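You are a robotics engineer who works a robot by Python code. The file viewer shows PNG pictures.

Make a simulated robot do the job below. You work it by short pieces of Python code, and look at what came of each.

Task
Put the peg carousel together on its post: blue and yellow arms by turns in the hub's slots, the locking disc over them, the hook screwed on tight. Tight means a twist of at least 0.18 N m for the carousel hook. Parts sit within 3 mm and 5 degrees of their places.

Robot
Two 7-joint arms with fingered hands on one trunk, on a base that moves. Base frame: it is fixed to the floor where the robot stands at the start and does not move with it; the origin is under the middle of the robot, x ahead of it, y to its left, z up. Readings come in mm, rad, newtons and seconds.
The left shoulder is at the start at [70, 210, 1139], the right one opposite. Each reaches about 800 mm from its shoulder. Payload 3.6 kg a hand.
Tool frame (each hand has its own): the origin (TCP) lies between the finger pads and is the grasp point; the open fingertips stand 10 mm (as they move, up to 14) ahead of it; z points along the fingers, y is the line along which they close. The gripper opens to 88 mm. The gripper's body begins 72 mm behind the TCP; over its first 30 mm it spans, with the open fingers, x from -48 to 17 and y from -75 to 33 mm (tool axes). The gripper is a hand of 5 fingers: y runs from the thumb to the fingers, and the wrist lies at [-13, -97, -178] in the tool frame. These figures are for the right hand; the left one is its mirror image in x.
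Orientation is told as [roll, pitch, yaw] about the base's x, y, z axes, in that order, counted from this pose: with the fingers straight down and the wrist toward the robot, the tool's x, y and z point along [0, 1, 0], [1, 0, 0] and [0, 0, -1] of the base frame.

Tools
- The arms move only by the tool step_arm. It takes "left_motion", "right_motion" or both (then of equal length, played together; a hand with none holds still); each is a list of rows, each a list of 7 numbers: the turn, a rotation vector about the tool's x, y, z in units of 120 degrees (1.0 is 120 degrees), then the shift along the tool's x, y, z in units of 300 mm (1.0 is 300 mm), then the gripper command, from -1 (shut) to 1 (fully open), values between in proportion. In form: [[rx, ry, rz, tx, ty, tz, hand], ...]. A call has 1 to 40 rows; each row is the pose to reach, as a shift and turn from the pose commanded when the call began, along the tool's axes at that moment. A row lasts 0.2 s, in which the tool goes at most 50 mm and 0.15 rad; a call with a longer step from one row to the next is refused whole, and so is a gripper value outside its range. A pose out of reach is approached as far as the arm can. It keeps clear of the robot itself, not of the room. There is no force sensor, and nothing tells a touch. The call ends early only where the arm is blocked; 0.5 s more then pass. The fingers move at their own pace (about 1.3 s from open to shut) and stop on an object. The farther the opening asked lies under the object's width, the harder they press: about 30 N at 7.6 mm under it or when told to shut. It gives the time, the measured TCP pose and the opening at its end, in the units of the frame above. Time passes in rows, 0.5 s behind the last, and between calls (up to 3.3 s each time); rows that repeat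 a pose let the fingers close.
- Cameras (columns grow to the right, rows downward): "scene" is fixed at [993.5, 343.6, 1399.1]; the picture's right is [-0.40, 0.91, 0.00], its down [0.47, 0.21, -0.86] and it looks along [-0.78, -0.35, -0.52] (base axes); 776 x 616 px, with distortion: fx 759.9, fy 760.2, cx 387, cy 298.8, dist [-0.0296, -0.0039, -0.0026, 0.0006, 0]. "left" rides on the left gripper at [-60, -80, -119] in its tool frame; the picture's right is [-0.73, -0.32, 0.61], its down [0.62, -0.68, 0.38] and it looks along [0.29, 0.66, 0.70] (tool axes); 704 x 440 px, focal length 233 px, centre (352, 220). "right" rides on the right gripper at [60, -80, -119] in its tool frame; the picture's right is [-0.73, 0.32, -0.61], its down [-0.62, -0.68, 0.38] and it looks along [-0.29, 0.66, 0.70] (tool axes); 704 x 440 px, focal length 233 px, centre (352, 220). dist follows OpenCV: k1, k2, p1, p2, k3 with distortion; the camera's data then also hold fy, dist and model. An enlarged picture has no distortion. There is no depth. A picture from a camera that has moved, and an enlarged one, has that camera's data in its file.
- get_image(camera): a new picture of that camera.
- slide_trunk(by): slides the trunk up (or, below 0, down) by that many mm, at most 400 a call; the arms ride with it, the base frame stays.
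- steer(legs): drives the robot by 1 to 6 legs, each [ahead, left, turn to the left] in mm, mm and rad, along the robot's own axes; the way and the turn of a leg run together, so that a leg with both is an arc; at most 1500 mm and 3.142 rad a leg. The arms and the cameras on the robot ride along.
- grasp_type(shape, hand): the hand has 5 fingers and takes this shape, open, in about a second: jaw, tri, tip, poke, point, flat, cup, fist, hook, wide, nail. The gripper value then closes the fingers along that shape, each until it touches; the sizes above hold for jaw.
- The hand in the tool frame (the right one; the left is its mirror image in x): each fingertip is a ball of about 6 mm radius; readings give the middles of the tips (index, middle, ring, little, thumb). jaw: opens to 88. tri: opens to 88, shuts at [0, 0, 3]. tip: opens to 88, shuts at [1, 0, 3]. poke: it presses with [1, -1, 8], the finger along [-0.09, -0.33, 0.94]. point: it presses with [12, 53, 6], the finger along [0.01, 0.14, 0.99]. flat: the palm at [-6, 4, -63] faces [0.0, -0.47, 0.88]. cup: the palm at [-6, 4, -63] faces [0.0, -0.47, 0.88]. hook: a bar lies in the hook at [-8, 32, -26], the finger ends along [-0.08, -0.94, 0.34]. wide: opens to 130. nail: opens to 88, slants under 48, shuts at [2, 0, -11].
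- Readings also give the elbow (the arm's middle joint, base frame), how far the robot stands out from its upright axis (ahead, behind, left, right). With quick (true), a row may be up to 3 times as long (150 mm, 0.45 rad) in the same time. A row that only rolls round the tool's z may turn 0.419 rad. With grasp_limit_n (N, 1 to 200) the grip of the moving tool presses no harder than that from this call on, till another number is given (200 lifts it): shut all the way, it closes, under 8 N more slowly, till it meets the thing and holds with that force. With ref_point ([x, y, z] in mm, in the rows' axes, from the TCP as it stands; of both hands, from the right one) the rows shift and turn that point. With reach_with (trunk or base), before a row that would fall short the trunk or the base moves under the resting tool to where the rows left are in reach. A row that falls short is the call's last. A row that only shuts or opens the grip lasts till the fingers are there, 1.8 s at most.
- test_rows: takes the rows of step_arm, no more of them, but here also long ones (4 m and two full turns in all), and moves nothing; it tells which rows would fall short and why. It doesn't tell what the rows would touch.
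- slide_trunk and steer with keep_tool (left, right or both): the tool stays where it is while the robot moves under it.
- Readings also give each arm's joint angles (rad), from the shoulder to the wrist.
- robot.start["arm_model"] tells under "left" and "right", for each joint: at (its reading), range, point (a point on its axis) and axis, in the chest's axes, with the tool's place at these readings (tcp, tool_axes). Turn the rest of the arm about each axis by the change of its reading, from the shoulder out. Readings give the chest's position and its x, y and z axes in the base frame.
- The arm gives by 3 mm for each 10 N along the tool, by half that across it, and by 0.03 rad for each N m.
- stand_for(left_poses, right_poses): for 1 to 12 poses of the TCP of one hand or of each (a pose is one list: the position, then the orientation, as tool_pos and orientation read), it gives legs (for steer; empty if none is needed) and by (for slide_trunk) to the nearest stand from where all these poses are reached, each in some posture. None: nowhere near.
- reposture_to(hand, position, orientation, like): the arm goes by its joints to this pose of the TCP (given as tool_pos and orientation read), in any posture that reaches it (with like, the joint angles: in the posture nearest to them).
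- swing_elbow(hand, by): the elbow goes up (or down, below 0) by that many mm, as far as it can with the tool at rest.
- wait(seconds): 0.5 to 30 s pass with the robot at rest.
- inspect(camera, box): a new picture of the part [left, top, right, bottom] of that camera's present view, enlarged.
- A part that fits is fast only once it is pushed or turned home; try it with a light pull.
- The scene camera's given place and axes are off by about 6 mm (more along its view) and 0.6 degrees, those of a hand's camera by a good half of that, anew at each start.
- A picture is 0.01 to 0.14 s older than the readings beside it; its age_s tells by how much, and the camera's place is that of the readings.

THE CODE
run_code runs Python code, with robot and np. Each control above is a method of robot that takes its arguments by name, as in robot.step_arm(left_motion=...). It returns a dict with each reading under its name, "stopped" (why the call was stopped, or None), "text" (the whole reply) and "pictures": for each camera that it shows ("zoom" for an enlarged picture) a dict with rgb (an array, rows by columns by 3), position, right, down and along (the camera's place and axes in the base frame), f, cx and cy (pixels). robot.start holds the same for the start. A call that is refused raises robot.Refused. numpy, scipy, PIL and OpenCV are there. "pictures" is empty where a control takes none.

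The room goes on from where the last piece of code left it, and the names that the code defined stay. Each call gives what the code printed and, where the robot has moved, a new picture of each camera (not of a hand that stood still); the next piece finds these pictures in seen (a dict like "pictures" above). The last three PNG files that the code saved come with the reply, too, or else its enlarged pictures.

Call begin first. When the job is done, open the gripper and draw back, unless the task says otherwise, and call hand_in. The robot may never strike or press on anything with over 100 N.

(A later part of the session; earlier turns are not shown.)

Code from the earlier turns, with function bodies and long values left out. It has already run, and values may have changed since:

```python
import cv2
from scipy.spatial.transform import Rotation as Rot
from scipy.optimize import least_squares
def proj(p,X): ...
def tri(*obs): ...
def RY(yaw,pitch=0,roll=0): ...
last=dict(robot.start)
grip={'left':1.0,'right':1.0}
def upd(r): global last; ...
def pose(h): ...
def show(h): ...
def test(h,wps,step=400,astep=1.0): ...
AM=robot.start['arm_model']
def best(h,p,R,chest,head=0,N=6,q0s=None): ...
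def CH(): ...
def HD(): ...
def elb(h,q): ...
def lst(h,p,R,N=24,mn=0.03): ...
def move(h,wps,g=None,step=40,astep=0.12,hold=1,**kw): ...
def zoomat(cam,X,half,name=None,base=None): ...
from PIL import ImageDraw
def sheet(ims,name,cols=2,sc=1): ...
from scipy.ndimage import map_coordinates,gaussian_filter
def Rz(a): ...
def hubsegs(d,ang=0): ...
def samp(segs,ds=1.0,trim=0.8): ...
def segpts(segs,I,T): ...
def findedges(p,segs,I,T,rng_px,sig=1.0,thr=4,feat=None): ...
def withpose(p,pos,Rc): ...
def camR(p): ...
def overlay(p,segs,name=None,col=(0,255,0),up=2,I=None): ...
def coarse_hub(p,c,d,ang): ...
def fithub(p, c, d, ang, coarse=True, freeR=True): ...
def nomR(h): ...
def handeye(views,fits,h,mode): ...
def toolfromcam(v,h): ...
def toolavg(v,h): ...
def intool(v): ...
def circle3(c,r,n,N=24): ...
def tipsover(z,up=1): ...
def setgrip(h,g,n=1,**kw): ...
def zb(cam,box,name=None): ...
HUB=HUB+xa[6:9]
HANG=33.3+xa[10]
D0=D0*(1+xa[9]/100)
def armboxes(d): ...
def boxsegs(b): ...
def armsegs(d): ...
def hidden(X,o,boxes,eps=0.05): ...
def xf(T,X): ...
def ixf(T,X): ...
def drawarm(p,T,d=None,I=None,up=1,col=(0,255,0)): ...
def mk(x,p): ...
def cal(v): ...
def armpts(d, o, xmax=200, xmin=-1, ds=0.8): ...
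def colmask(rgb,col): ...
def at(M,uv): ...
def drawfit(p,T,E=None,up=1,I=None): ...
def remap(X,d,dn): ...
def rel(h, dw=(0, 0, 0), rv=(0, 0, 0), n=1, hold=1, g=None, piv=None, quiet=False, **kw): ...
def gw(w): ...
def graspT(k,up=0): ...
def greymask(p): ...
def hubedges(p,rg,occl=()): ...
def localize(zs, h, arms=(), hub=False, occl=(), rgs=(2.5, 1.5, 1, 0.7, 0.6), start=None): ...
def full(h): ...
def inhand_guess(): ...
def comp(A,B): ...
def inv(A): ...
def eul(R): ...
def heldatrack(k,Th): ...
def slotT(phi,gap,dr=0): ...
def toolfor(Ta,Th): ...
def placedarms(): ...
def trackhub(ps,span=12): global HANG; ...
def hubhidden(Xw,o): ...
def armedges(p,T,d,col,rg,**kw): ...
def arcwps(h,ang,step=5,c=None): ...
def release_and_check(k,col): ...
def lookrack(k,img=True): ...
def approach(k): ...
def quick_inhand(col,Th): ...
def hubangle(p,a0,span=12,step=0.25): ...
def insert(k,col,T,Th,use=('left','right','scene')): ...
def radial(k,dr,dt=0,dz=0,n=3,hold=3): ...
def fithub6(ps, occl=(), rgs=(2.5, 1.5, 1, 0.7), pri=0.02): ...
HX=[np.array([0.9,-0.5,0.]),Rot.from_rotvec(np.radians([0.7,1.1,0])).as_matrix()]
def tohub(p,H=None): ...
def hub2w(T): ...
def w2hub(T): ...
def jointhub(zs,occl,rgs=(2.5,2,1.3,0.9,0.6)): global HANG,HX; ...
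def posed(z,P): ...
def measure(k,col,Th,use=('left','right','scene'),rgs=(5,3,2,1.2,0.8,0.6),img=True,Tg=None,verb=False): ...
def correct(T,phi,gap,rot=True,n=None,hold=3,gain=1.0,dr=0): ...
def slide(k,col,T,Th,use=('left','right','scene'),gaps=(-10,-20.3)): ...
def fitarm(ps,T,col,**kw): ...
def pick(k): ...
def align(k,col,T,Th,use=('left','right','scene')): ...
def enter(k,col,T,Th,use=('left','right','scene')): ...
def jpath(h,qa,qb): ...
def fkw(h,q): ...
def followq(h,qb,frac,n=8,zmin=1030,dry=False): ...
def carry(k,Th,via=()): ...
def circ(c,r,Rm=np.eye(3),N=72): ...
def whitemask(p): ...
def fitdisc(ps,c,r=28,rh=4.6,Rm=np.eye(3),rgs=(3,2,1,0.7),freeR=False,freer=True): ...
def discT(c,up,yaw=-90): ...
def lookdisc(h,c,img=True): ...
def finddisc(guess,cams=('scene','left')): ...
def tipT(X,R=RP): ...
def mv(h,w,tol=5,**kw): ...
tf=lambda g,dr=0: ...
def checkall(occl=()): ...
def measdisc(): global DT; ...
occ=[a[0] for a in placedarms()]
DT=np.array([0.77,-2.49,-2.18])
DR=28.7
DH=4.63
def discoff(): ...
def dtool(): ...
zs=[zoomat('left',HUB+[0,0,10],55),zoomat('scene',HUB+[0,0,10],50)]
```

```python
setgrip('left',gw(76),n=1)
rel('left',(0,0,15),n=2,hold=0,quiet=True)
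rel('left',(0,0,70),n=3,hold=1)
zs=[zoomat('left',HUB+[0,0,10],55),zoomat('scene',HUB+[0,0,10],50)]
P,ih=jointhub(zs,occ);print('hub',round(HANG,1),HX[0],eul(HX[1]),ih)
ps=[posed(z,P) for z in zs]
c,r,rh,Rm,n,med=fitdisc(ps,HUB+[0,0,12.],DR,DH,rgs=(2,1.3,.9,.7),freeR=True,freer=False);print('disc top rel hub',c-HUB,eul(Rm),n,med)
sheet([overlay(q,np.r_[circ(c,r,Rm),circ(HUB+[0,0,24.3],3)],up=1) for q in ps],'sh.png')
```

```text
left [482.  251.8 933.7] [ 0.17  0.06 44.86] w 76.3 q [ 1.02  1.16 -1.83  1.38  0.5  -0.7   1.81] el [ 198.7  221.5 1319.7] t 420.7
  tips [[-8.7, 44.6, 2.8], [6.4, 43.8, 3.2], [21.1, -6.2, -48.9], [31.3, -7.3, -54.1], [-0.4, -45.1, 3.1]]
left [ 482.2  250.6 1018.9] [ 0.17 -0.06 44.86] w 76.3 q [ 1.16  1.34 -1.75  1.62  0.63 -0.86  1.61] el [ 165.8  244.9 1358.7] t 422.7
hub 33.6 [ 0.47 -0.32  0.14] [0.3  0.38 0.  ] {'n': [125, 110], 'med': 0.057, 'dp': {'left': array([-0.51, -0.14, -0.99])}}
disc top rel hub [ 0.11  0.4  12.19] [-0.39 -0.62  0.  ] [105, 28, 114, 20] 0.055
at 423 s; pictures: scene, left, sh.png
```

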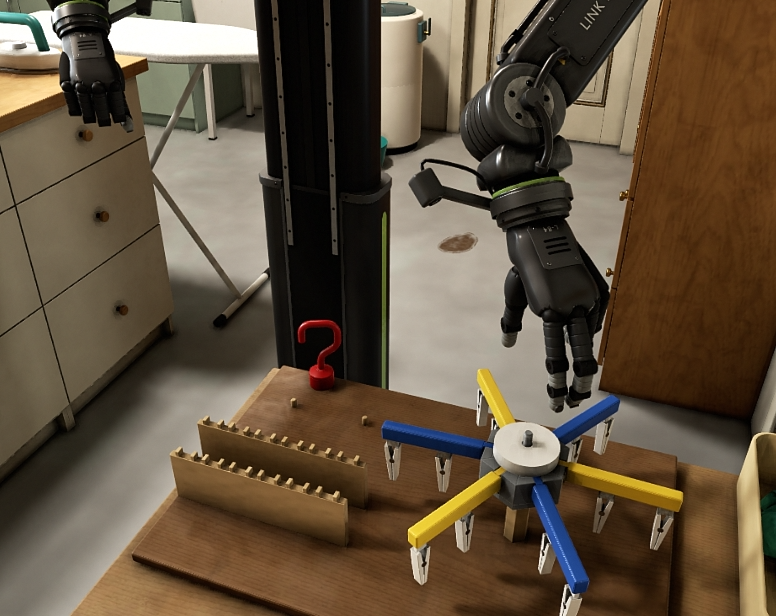

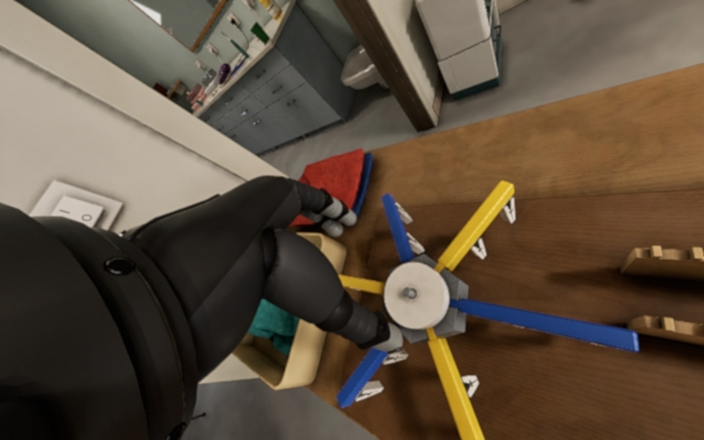

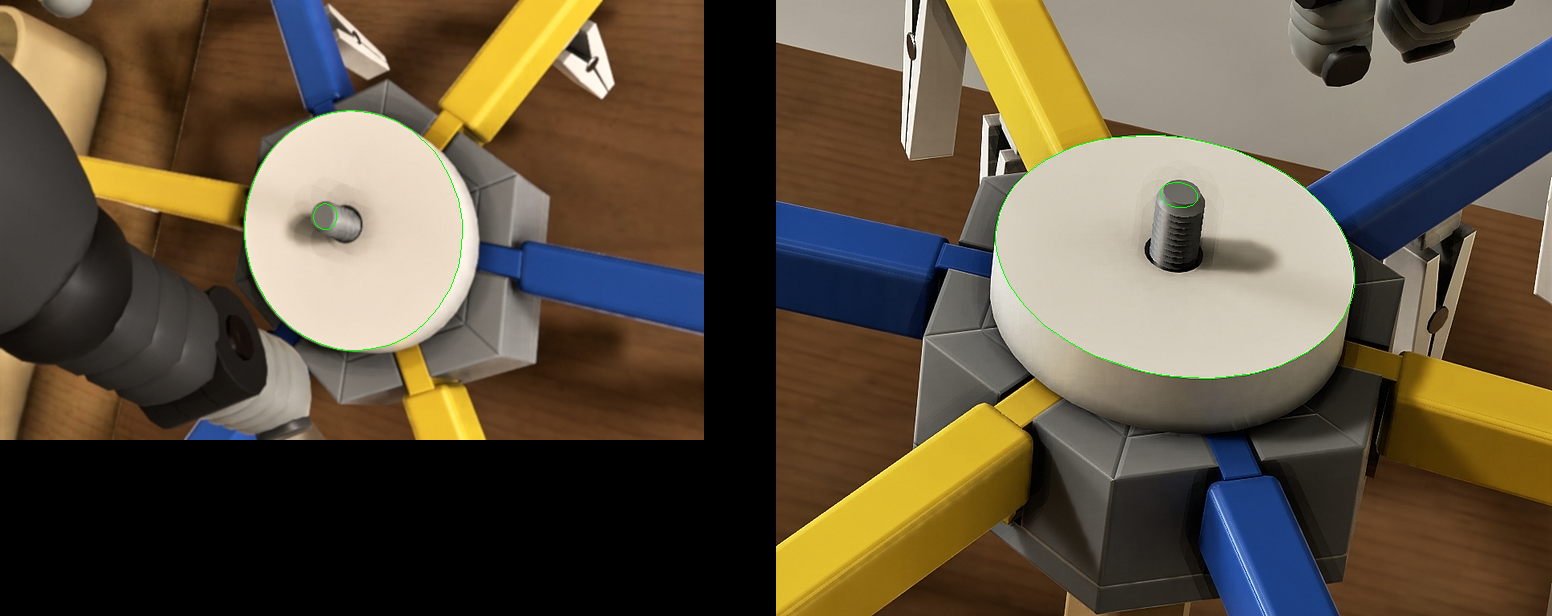

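```python
w1=(np.array([400,120,1030.]),RY(25));w2=(np.array([366,10,985.]),RY(0))
print(test('left',[w1,w2],step=40,astep=0.12)['text'])
move('left',[w1,w2],step=35,astep=0.1)
HK=np.array([346,-30,817.])
HZ=[cal(zoomat('left',HK+[0,0,42],50)),cal(zoomat('scene',HK+[0,0,42],48))]
sheet([z['rgb'] for z in HZ],'sh.png')
```

```text
every row is in reach
left fingertips at the last pose, as now bent (base frame): [[411.0, 2.0, 982.0], [411.0, 17.0, 982.0], [361.0, 31.0, 1031.0], [360.0, 40.0, 1037.0], [322.0, 9.0, 982.0]]
left [366.3  11.4 984.1] [0.17 0.57 0.06] w 76.3 q [ 0.98  1.28 -1.92  2.23  0.02 -0.93  1.66] el [ 167.8  236.9 1334.3] t 425.2
at 425 s; pictures: scene, left, sh.png
```

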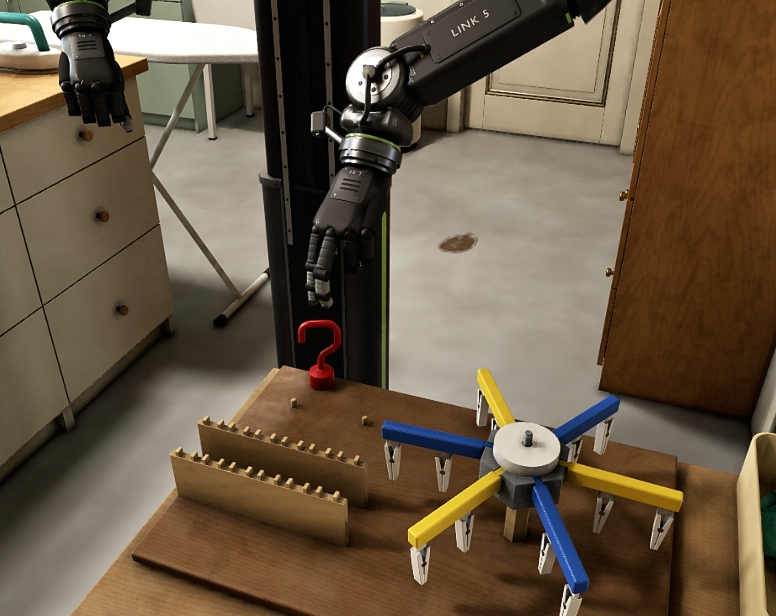

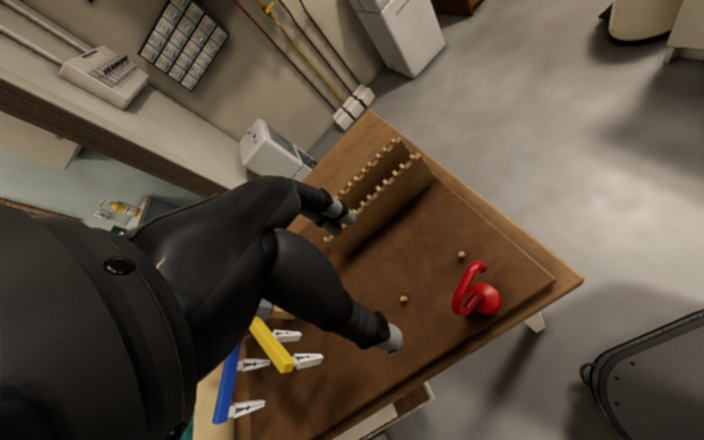

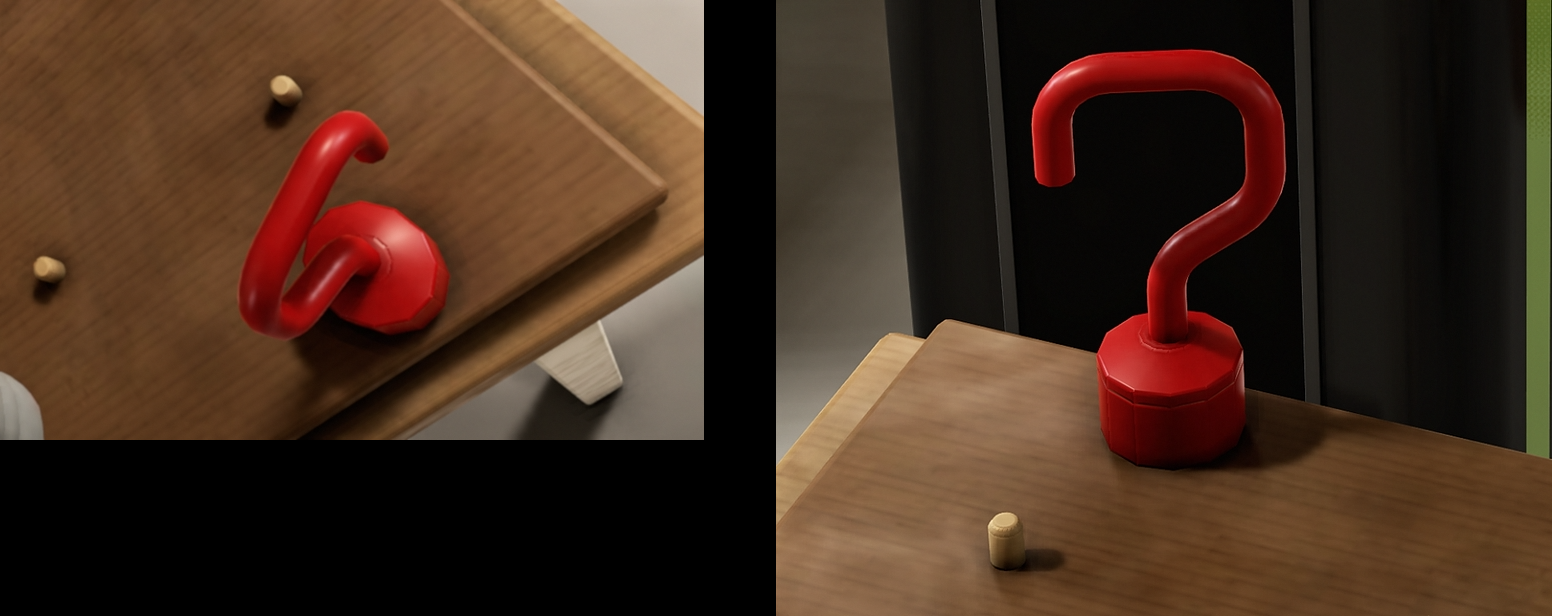

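```python
from scipy.spatial import ConvexHull
def redness(p):
    f=cv2.GaussianBlur(p['rgb'],(0,0),0.7).astype(float);r,g,b=f[...,0],f[...,1],f[...,2]
    return (r-g)/(r+g+12)
def redcontour(p,th=0.62,step=3,minA=150):
    F=redness(p);M=(F>th).astype(np.uint8)
    M=cv2.morphologyEx(M,cv2.MORPH_OPEN,np.ones((2,2)))
    cs,hi=cv2.findContours(M,cv2.RETR_LIST,cv2.CHAIN_APPROX_NONE)
    P=[c[:,0].astype(float)[::step] for c in cs if cv2.contourArea(c)>minA]
    if not P: return np.zeros((0,2))
    P=np.concatenate(P)
    # refine along the gradient on the colour edge
    G=gaussian_filter(F,1.5);gy,gx=np.gradient(G);n=-np.c_[map_coordinates(gx,[P[:,1],P[:,0]],order=1),map_coordinates(gy,[P[:,1],P[:,0]],order=1)];n/=np.linalg.norm(n,axis=1)[:,None]+1e-9
    s=np.arange(-3,4.01,.25);Q=P[:,None]+n[:,None]*s[None,:,None];g=gaussian_filter(p['rgb'].astype(float),(.8,.8,0))
    pr=np.stack([map_coordinates(g[...,c],[Q[...,1],Q[...,0]],order=1,mode='nearest') for c in range(3)],-1)
    gr=np.linalg.norm(pr[:,4:]-pr[:,:-4],axis=2);k=gr.argmax(1);sc=s[2:-2]
    H,W=F.shape;ok=(k>0)&(k<len(sc)-1)&(P[:,0]>4)&(P[:,1]>4)&(P[:,0]<W-5)&(P[:,1]<H-5)
    return (P+n*sc[k][:,None]+0.5)[ok]
def fillet(pts,rs,N=5):
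    out=[pts[0]]
    for i in range(1,len(pts)-1):
        a,b,c=pts[i-1],pts[i],pts[i+1];u=(a-b)/np.linalg.norm(a-b);v=(c-b)/np.linalg.norm(c-b);th=np.arccos(u@v);d=rs[i-1]/np.tan(th/2)
        A=b+u*d;B=b+v*d;w=np.sin(th/2)
        for t in np.linspace(0,1,N): out.append(((1-t)**2*A+2*w*t*(1-t)*b+t*t*B)/((1-t)**2+2*w*t*(1-t)+t*t))
    return np.array(out+[pts[-1]])
# z1,a,z2,z3,b,z4,rho,rf,Rn,hn,hc,phase
HS=np.array([35,20,47,77,20,59,3.6,8,13.3,15,20,0.])
def hookmodel(S):
    z1,a,z2,z3,b,z4,rho,rf,Rn,hn,hc,ph=S
    C=fillet(np.array([[0,0,hn],[0,0,z1],[a,0,z2],[a,0,z3],[-b,0,z3],[-b,0,z4]],float),[rf]*4)
    t=np.radians(ph+np.arange(12)*30);ring=lambda r,z:np.c_[r*np.cos(t),r*np.sin(t),np.full(12,z)]
    V=np.r_[ring(Rn,0),ring(Rn,hn),ring(rho+1.2,hc)]
    return C,rho,V
def hookres(p,uv,T,S):
    C,rho,V=hookmodel(S);C=T[0]+C@T[1].T;V=T[0]+V@T[1].T
    d=np.array(p['along'])+np.outer((uv[:,0]-p['cx'])/p['f'],p['right'])+np.outer((uv[:,1]-p['cy'])/p['f'],p['down']);d/=np.linalg.norm(d,axis=1)[:,None]
    A=C[:-1]-p['position'];E=C[1:]-C[:-1]
    Ap=A[None]-d[:,None]*(d@A.T)[...,None];Ep=E[None]-d[:,None]*(d@E.T)[...,None]
    t=np.clip(-(Ap*Ep).sum(2)/((Ep*Ep).sum(2)+1e-9),0,1);dw=np.linalg.norm(Ap+Ep*t[...,None],axis=2).min(1)-rho
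    v=proj(p,V);h=ConvexHull(v);dn=(uv@h.equations[:,:2].T+h.equations[:,2]).max(1)*((V.mean(0)-p['position'])@p['along'])/p['f']
    return np.minimum(dw,dn)
def fithook(ps,T,S,freeS=False,prior=(.02,.02,.02,.02,.02,.02),scs=(2,1,.4,.2),uvs=None):
    uvs=uvs or [redcontour(p) for p in ps];T0=T
    def un(x): return (T0[0]+x[:3],Rot.from_rotvec(np.radians(x[3:6])).as_matrix()@T0[1]),(S+x[6:] if freeS else S)
    x=np.zeros(18 if freeS else 6)
    for sc in scs:
        def res(x):
            T_,S_=un(x);e=np.concatenate([hookres(p,uv,T_,S_) for p,uv in zip(ps,uvs)])
            return np.r_[np.sign(e)*sc*np.sqrt(np.log1p((e/sc)**2)),x[:6]*prior,x[6:]*0.02]
        r=least_squares(res,x,diff_step=None,max_nfev=30);x=r.x
    T_,S_=un(x);e=[hookres(p,uv,T_,S_) for p,uv in zip(ps,uvs)]
    return T_,S_,dict(n=[len(a) for a in e],inl=[int((abs(a)<.4).sum()) for a in e],med=[round(float(np.median(abs(a))),2) for a in e if len(a)])
def drawhook(p,T,S=None,uv=None):
    C,rho,V=hookmodel(HS if S is None else S);C=T[0]+C@T[1].T;V=T[0]+V@T[1].T
    sg=[np.stack([C[:-1],C[1:]],1)]+[np.stack([V[i*12:i*12+12],np.roll(V[i*12:i*12+12],1,0)],1) for i in range(3)]
    I=overlay(p,np.concatenate(sg),up=1);d=ImageDraw.Draw(I);uv=redcontour(p) if uv is None else uv
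    e=hookres(p,uv,T,HS if S is None else S)
    for (u,v),a in zip(uv,e): d.point([u,v],fill=(0,255,255) if abs(a)<.3 else (255,255,0));d.point([u+1,v],fill=(0,255,255) if abs(a)<.3 else (255,255,0))
    return I
TH,S_,info=fithook(HZ,(HK,Rz(116)),HS,freeS=True,prior=(.02,.02,.3,3,3,.02))
print(TH[0],eul(TH[1]),S_,info)
sheet([drawhook(p,TH,S_) for p in HZ],'sh.png')
```

```text
[345.7  -28.89 817.16] [  0.06   0.01 119.21] [31.32 22.52 47.57 79.2  19.32 58.68  2.17  4.28 15.63  9.91 18.93 -2.65] {'n': [372, 432], 'inl': [150, 151], 'med': [0.68, 1.05]}
at 425 s; pictures: sh.png
```

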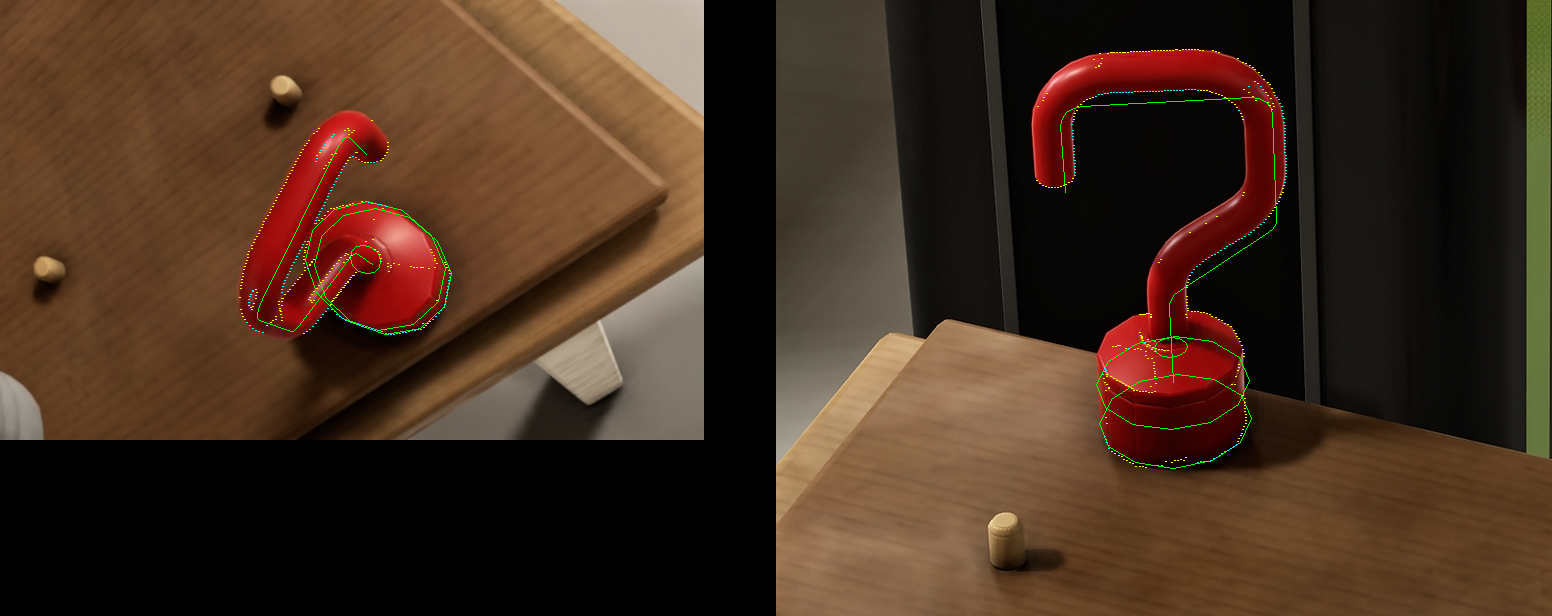

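```python
def redness(p):
    f=cv2.GaussianBlur(p['rgb'],(0,0),0.7).astype(float);r,g,b=f[...,0],f[...,1],f[...,2]
    return (r-g-2*np.maximum(g-b,0))/(r+20)
_rc=redcontour
def redcontour(p,th=0.28,step=3,minA=150): return _rc(p,th,step,minA)
HS=np.array([35,20.5,50,85,21,63,4,10,14.5,17,21,0.])
TH,S_,info=fithook(HZ,(np.array([345.7,-29.5,817]),Rz(118)),HS,freeS=True,prior=(.02,.02,.3,3,3,.02),scs=(3,2,1,.4,.2))
print(TH[0],eul(TH[1]),S_,info)
sheet([drawhook(p,TH,S_) for p in HZ],'sh.png')
```

```text
[345.58 -29.36 815.69] [  0.09   0.08 118.38] [41.75 20.9  56.01 87.92 20.92 65.52  3.99 12.79 14.92 19.05 26.26  0.27] {'n': [260, 461], 'inl': [175, 438], 'med': [0.27, 0.08]}
at 425 s; pictures: sh.png
```

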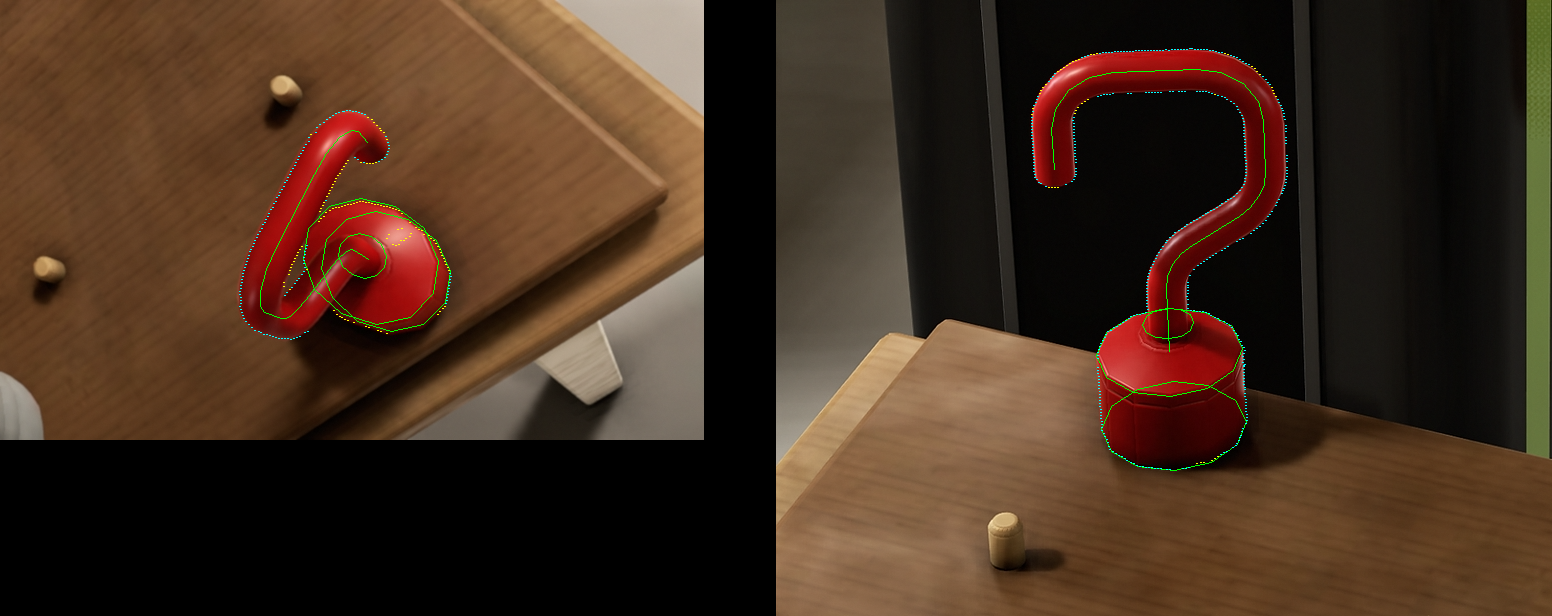

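```python
print(np.array(AM['left']['range']).T, CH(),HD())
def sweep(h,p,y0,y1,q0,chest,head=0,dy=10):
    out=[];q=np.array(q0,float)
    for y in np.arange(y0,y1+np.sign(y1-y0)*.1,np.sign(y1-y0)*dy):
        o=best(h,p,RY(y),chest,head,q0s=[q])
        if not o or o[0][0]<0.02 or (out and np.abs(o[0][1]-q).max()>0.9): break
        q=o[0][1];out.append((y,o[0][0],q))
    return out
PH=np.array([479.6,251,1015.])
q0=[1.16,1.34,-1.75,1.62,0.63,-0.86,1.61]
for y1 in (260,-260):
    for y,m,q in sweep('left',PH,45,y1,q0,CH(),HD(),15): print(y,round(m,2),q)
for y in (-62,118):
    print('hook',y,[(round(m,2),q) for m,q in lst('left',np.array([345.6,-29.4,890]),RY(y))])
```

```text
[[-1.15 -0.4  -2.57  0.03 -2.86 -1.41 -3.  ]
 [ 2.97  2.57  2.57  2.51  2.86  1.41  3.  ]] [   9.8 -258.9 1405.4] 0.12032096010586951
45.0 0.6 [ 1.31  1.31 -1.97  1.6   0.63 -0.82  1.68]
60.0 0.44 [ 1.44  1.23 -2.13  1.58  0.7  -0.97  1.93]
75.0 0.32 [ 1.53  1.13 -2.24  1.53  0.85 -1.09  2.13]
90.0 0.24 [ 1.57  1.03 -2.33  1.43  1.04 -1.17  2.3 ]
105.0 0.18 [ 1.59  0.93 -2.38  1.31  1.26 -1.23  2.42]
120.0 0.13 [ 1.57  0.83 -2.43  1.16  1.5  -1.28  2.51]
135.0 0.08 [ 1.54  0.74 -2.49  0.97  1.75 -1.34  2.56]
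45.0 0.6 [ 1.31  1.31 -1.97  1.6   0.63 -0.82  1.68]
30.0 0.79 [ 1.15  1.37 -1.78  1.59  0.65 -0.63  1.38]
15.0 0.97 [ 0.98  1.4  -1.59  1.54  0.86 -0.44  0.92]
0.0 1.07 [ 0.9   1.4  -1.5   1.45  1.42 -0.33  0.14]
-15.0 0.94 [ 0.59  1.35 -1.09  1.33  1.92 -0.48 -0.64]
-30.0 0.72 [ 0.59  1.29 -1.02  1.18  2.14 -0.69 -1.11]
-45.0 0.52 [ 0.84  1.23 -1.29  1.    2.34 -0.89 -1.48]
-60.0 0.31 [ 1.08  1.12 -1.65  0.77  2.55 -1.1  -1.81]
-75.0 0.06 [ 1.19  0.93 -2.01  0.45  2.8  -1.35 -2.13]
hook -62 [(np.float64(0.75), array([ 0.79,  1.1 , -1.81,  1.76,  1.22, -0.15, -0.41])), (np.float64(0.75), array([ 0.07,  1.01, -0.85,  1.76,  1.27, -0.51, -0.78])), (np.float64(0.74), array([-0.12,  0.89, -0.56,  1.76, -1.92,  0.68,  2.27])), (np.float64(0.24), array([ 1.02,  1.06, -2.12,  1.76, -2.62,  0.05, -2.76])), (np.float64(0.05), array([ 1.29, -0.26,  2.51,  1.76,  2.32,  1.36,  0.06]))]
hook 118 [(np.float64(0.14), array([ 1.29,  0.38, -2.42,  1.59, -1.74,  1.27,  0.3 ]))]
at 425 s; pictures: none, as the robot has not moved
```

```python
import time
t0=time.time()
for cy in (-259,-150,-50):
  for cz in (1230,1320,1405):
    ch=np.array([10,cy,cz]);sh=ch[:2]+[70,210];b=np.degrees(np.arctan2(*(PH[:2]-sh)[::-1]))
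    y0=round(b)
    o=[x for x in best('left',PH,RY(y0),ch,0,q0s=[np.array([0.7,1.2,-1.5,1.8,0.6,-0.8,1.0])])]
    if not o: print(cy,cz,'none');continue
    a=sweep('left',PH,y0,y0+200,o[0][1],ch,0,15);c=sweep('left',PH,y0,y0-200,o[0][1],ch,0,15)
    al=a[::-1]+c[1:]
    print(cy,cz,'bearing',y0,'range',al[0][0],al[-1][0],'min|q6|',round(min(abs(x[2][5]) for x in al),2),'ends',al[0][2],al[-1][2])
print(time.time()-t0)
```

```text
-259 1230 bearing 37 range 37.0 37.0 min|q6| 1.11 ends [ 1.02  1.56 -1.14  1.85  0.96 -1.11  1.1 ] [ 1.02  1.56 -1.14  1.85  0.96 -1.11  1.1 ]
-259 1320 bearing 37 range 112.0 -68.0 min|q6| 0.53 ends [ 1.89  0.96 -2.53  1.42  1.41 -1.38  2.43] [ 1.6   1.19 -2.17  0.92  2.65 -1.21 -1.83]
-259 1405 bearing 37 range 142.0 7.0 min|q6| 0.36 ends [ 1.52  0.71 -2.52  0.88  1.87 -1.37  2.58] [ 0.94  1.41 -1.55  1.49  1.11 -0.36  0.56]
-150 1230 bearing 26 range 56.0 -94.0 min|q6| 0.81 ends [ 2.25  1.19 -2.51  2.05  1.   -1.36  1.9 ] [ 2.07  1.11 -2.47  1.3   2.59 -1.32 -1.82]
-150 1320 bearing 26 range 86.0 -109.0 min|q6| 0.54 ends [ 1.94  0.91 -2.52  1.81  1.18 -1.37  2.48] [ 1.78  0.94 -2.48  1.09  2.7  -1.33 -2.22]
-150 1405 bearing 26 range 146.0 -109.0 min|q6| 0.34 ends [ 1.61  0.6  -2.54  1.13  1.95 -1.39  2.91] [ 1.46  0.85 -2.35  0.87  2.74 -1.29 -2.34]
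-50 1230 bearing 13 range 58.0 -122.0 min|q6| 0.8 ends [ 2.22  0.83 -2.52  2.12  1.17 -1.37  2.27] [ 2.06  0.85 -2.51  1.4   2.66 -1.36 -2.06]
-50 1320 bearing 13 range 103.0 -137.0 min|q6| 0.58 ends [ 1.93  0.54 -2.54  1.74  1.59 -1.39  2.84] [ 1.8   0.72 -2.5   1.24  2.63 -1.35 -2.36]
-50 1405 bearing 13 range 118.0 -152.0 min|q6| 0.37 ends [ 1.67  0.46 -2.53  1.45  1.7  -1.32  2.96] [ 1.56  0.55 -2.51  1.    2.6  -1.36 -2.65]
6.486003637313843
at 425 s; pictures: none, as the robot has not moved
```

```python
mv('left',(np.array([366,10,1060.]),RY(0)),step=35)
w=(np.array([300,-400,1100.]),RY(35));print(test('right',[w],step=40,astep=.12)['text'][:200])
mv('right',w,step=35)
r=upd(robot.steer(legs=[[0,160,0]]));print(r['text'][:300]);show('left');show('right');print(CH(),HD())
```

```text
left [ 365.4    8.9 1060.5] [-0.17  0.06  0.11] w 76.3 q [ 1.1   1.43 -1.83  2.44  0.23 -1.    1.48] el [ 136.5  254.2 1369.8] t 426.6
right hand would fall short: row 1, 2, 3 (row 1: joint 4 at its end (1 is at the shoulder); short by 17.0 mm and 0.035 rad; the last pose is in reach with the trunk moved by -350.0 mm; with reach_with
right [ 324.1 -322.2 1084.4] [ 0.06  0.23 43.6 ] w 0.0 q [ 1.54  0.74 -2.22  2.51  0.3  -1.02  1.44] el [ 318.2 -661.3 1381.7] t 427.6
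  off by [-24.1 -77.8  15.6] 
Traceback (most recent call last):
  File "code107", line 4, in <module>
    mv('right',w,step=35)
    ~~^^^^^^^^^^^^^^^^^^^
  File "code73", line 6, in mv
    assert e<tol and er<3,(e,er)
           ^^^^^^^^^^^^^^
AssertionError: (np.float64(82.92773962914943), np.float64(8.605210801978016))
at 428 s; pictures: scene, right, left
```

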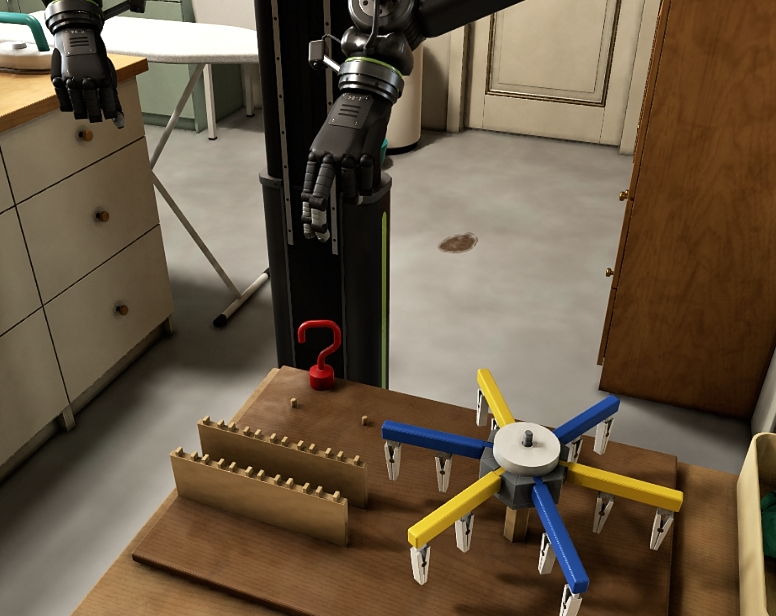

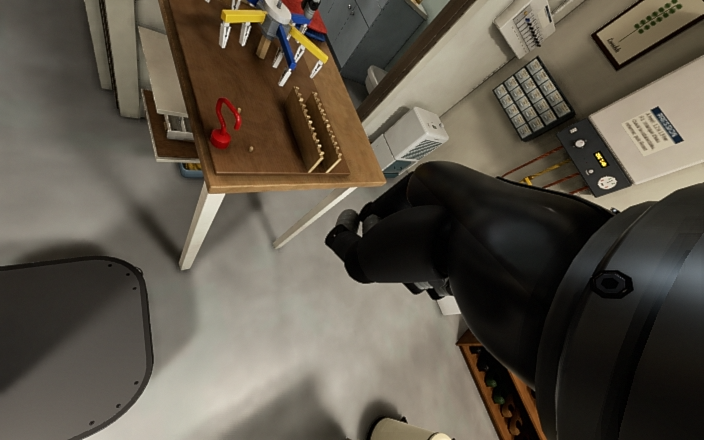

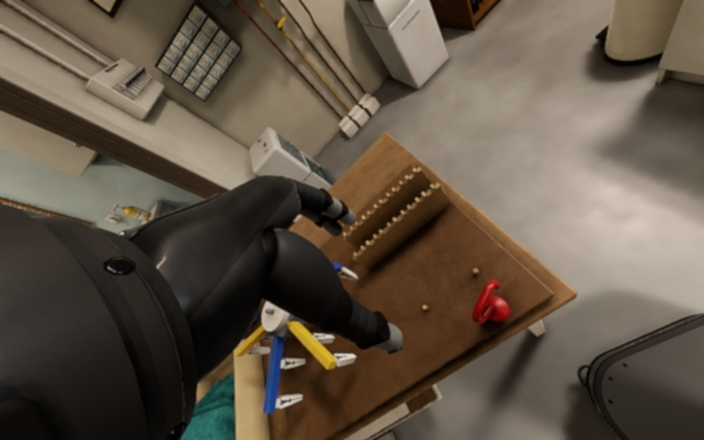

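```python
w=(np.array([420,-450,1070.]),RY(30));t=test('right',[w],step=40,astep=.12)['text'];print(t[:200])
assert t.startswith('every')
mv('right',w,step=35)
r=upd(robot.steer(legs=[[0,160,0]]));print(r['text'][:200]);show('left');show('right');print(CH(),HD())
```

```text
every row is in reach
right fingertips at the last pose, as now bent (base frame): [[414.0, -449.0, 1118.0], [418.0, -460.0, 1118.0], [423.0, -472.0, 1122.0], [428.0, -481.0, 1126.0], [424.0, -429.0, 
right [ 418.1 -450.6 1071.2] [ 0.   -0.11 29.97] w 0.0 q [ 1.54  1.16 -2.16  2.26  0.5  -0.69  1.1 ] el [ 223.8 -740.3 1387.9] t 429.4
  off by [ 1.9  0.6 -1.2] 
clock: 431.4
left_tool_pos: [364.7, 171.0, 1061.2]
left_orientation: [-0.005, -0.005, 0.004]
left_gripper_width: 76.3
left_shape: tri
left_fingertips: [[-8.7, 44.6, 2.8], [6.4, 43.8, 3.2], [21.2, -5.1
left [ 364.7  171.  1061.2] [-0.29 -0.29  0.23] w 76.3 q [ 1.09  1.43 -1.83  2.43  0.21 -1.    1.49] el [ 135.1  409.6 1366.1] t 431.4
right [ 419.5 -289.1 1070.7] [-0.06 -0.06 30.14] w 0.0 q [ 1.54  1.16 -2.16  2.26  0.5  -0.69  1.1 ] el [ 223.1 -579.5 1386.9] t 431.4
[  10.1  -98.5 1407. ] 0.19480489969858036
at 431 s; pictures: scene, right, left
```

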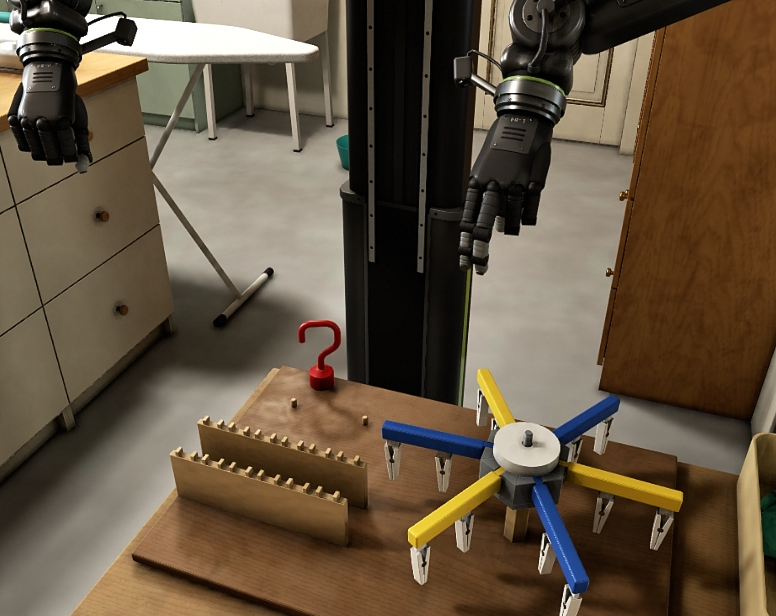

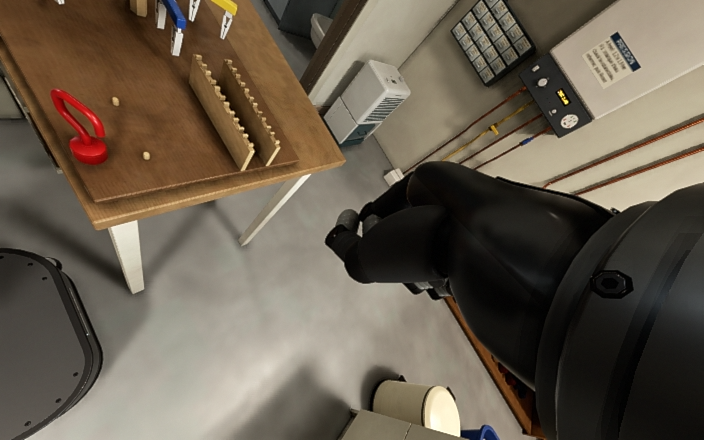

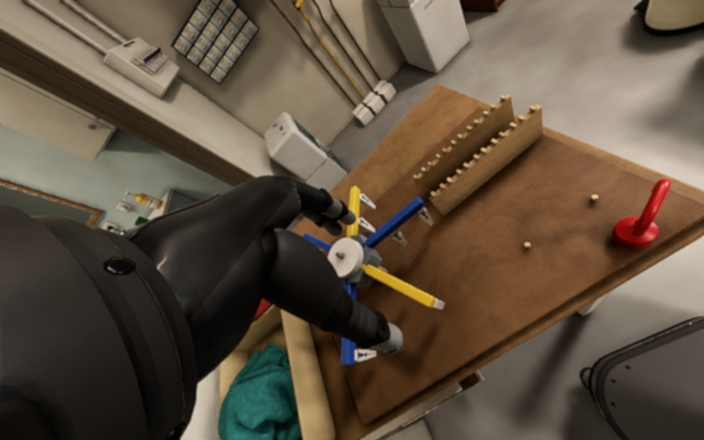

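```python
mv('left',(PH,RY(15)),step=35)
def rollrows(d,step=7.5,dz=0,g=None):
    # d>0: clockwise from above (about tool z), dz>0: down
    n=int(np.ceil(abs(d)/step));g=grip['left'] if g is None else g
    return [[0,0,d*i/n/120,0,0,dz*i/n/300,float(g)] for i in range(1,n+1)]
for d in (-90,-110,-130,100,120,140):
    print(d,15-d,robot.test_rows(left_motion=rollrows(d))['text'].split('\n')[0][:260])
```

```text
left [ 479.3  249.  1018.9] [ 0.06 -0.34 14.95] w 76.3 q [ 1.1   1.25 -1.73  1.93  0.42 -0.86  1.5 ] el [ 184.5  395.6 1344.4] t 433.1
  off by [ 0.3  2.  -3.9] 
-90 105 every row is in reach
-110 125 every row is in reach
-130 145 every row is in reach
100 -85 every row is in reach
120 -105 every row is in reach
140 -125 every row is in reach
at 433 s; pictures: scene, left
```

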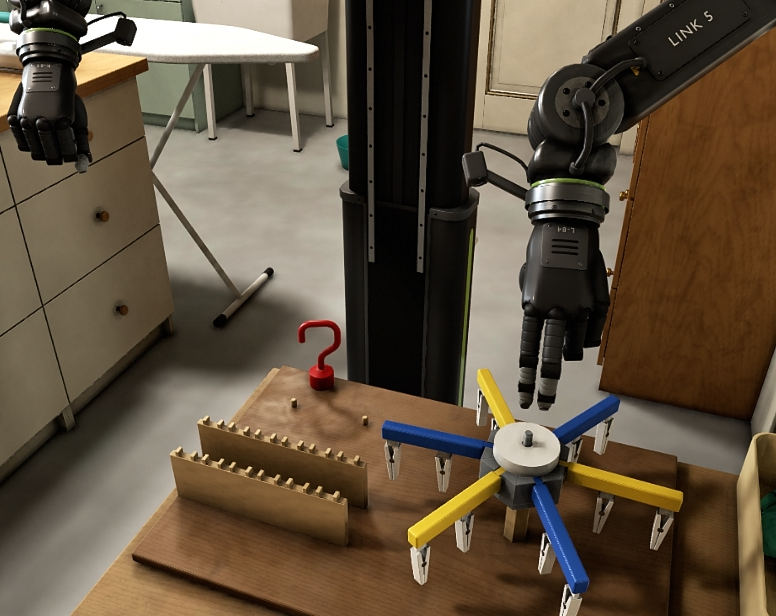

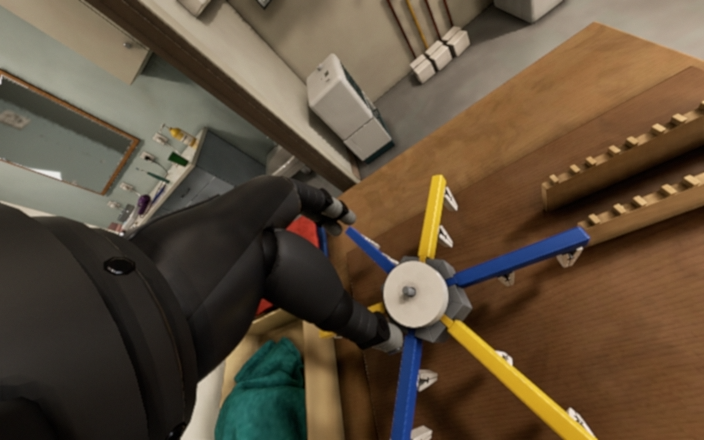

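```python
def roll(d,step=7.5,dz=0,hold=1,g=None,quiet=False,**kw):
    if g is not None: grip['left']=g
    rows=rollrows(d,step,dz);rows+=[rows[-1]]*hold
    r=upd(robot.step_arm(left_motion=rows,**kw))
    if 'short' in r['text']: print([l for l in r['text'].split('\n') if 'short' in l])
    if not quiet: print(pose('left')[0],np.round(np.degrees(last['left_orientation']),1),'w',last['left_gripper_width'],'q',np.array(last['left_joint angles']),'chest z',CH()[2],'t',last['clock'])
    return r
roll(-50);roll(-50)
for i in range(7): roll(30)
```

```text
[ 479.2  249.9 1014.7] [ 0.1 -0.5 65. ] w 76.3 q [ 1.35  0.98 -2.    1.83  0.7  -1.42  2.3 ] chest z 1405.7 t 436.0
[ 479.3  250.3 1014.5] [ -0.1  -0.1 115.1] w 76.3 q [ 1.61  0.65 -2.38  1.48  1.47 -1.41  2.88] chest z 1406.8 t 438.6
[ 479.7  249.5 1013.3] [ 0.  -0.2 85. ] w 76.3 q [ 1.68  0.71 -2.48  1.71  1.13 -1.29  2.68] chest z 1404.4 t 440.1
[ 479.7  250.3 1015.2] [ 0.2 -0.4 54.8] w 76.3 q [ 1.63  0.94 -2.37  1.89  0.69 -1.23  2.31] chest z 1399.9 t 441.5
[ 480.1  249.7 1014.5] [ 0.1 -0.4 25.1] w 76.3 q [ 1.52  1.16 -2.21  1.95  0.44 -0.96  1.83] chest z 1394.4 t 443.6
[ 478.5  249.9 1014.5] [-0.1 -0.1 -5.3] w 76.3 q [ 1.5   1.27 -2.18  1.88  0.53 -0.51  1.22] chest z 1395.6 t 444.8
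[ 478.6  250.3 1014.1] [  0.1   0.3 -34.8] w 76.3 q [ 1.64  1.24 -2.34  1.71  1.76 -0.24 -0.37] chest z 1395.6 t 446.3
[ 479.6  250.  1013.6] [  0.1   0.  -65.1] w 76.3 q [ 1.32  1.2  -1.91  1.48  2.31 -0.68 -1.38] chest z 1395.6 t 447.7
[ 479.8  250.1 1013.9] [ -0.1   0.1 -95.1] w 76.3 q [ 1.3   1.04 -1.86  1.22  2.35 -1.1  -1.84] chest z 1395.3 t 449.2
at 449 s; pictures: scene, left
```

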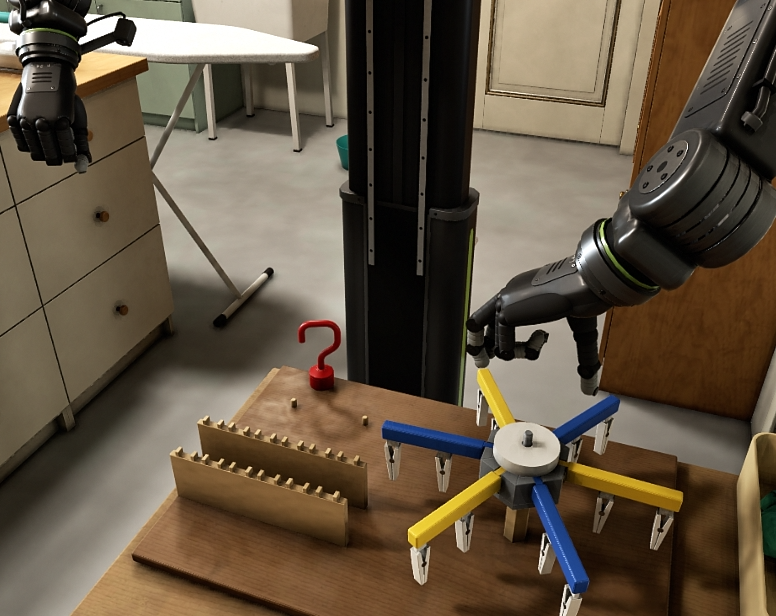

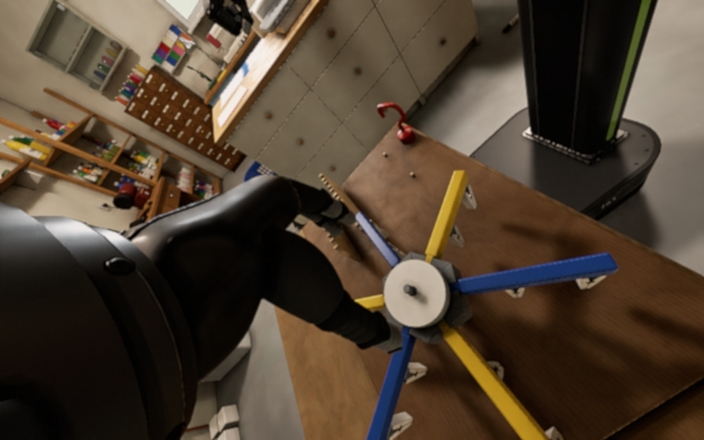

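```python
HS=S_.copy();HS[10]=22.
YH=-61.6
w1=(np.array([420,120,1015.]),RY(-75));w2=(np.array([345.6,-29.4,960.]),RY(YH))
t=test('left',[w1,w2,(np.array([345.6,-29.4,888.]),RY(YH))],step=30,astep=.1)['text'];print(t[:300])
assert t.startswith('every')
move('left',[w1,w2],step=30,astep=.1,hold=2)
HZ2=[cal(zoomat('left',HK+[0,0,45],50)),cal(zoomat('scene',HK+[0,0,45],50))]
TH2,S2,info=fithook(HZ2,TH,HS,freeS=False,prior=(.02,.02,.02,.5,.5,.02));print(TH2[0],eul(TH2[1]),info)
sheet([drawhook(p,TH2) for p in HZ2],'sh.png')
```

```text
every row is in reach
left fingertips at the last pose, as now bent (base frame): [[360.0, -72.0, 885.0], [374.0, -65.0, 885.0], [362.0, -15.0, 934.0], [369.0, -9.0, 940.0], [324.0, 9.0, 885.0]]
left [346.8 -30.6 961. ] [  0.     0.17 -61.42] w 76.3 q [ 0.88  0.85 -1.75  2.08  0.46 -0.65  0.54] el [ 247.1  322.7 1251.5] t 452.0
[346.18 -29.16 816.01] [ -0.03   0.13 117.71] {'n': [257, 530], 'inl': [98, 425], 'med': [0.68, 0.16]}
at 452 s; pictures: scene, left, sh.png
```

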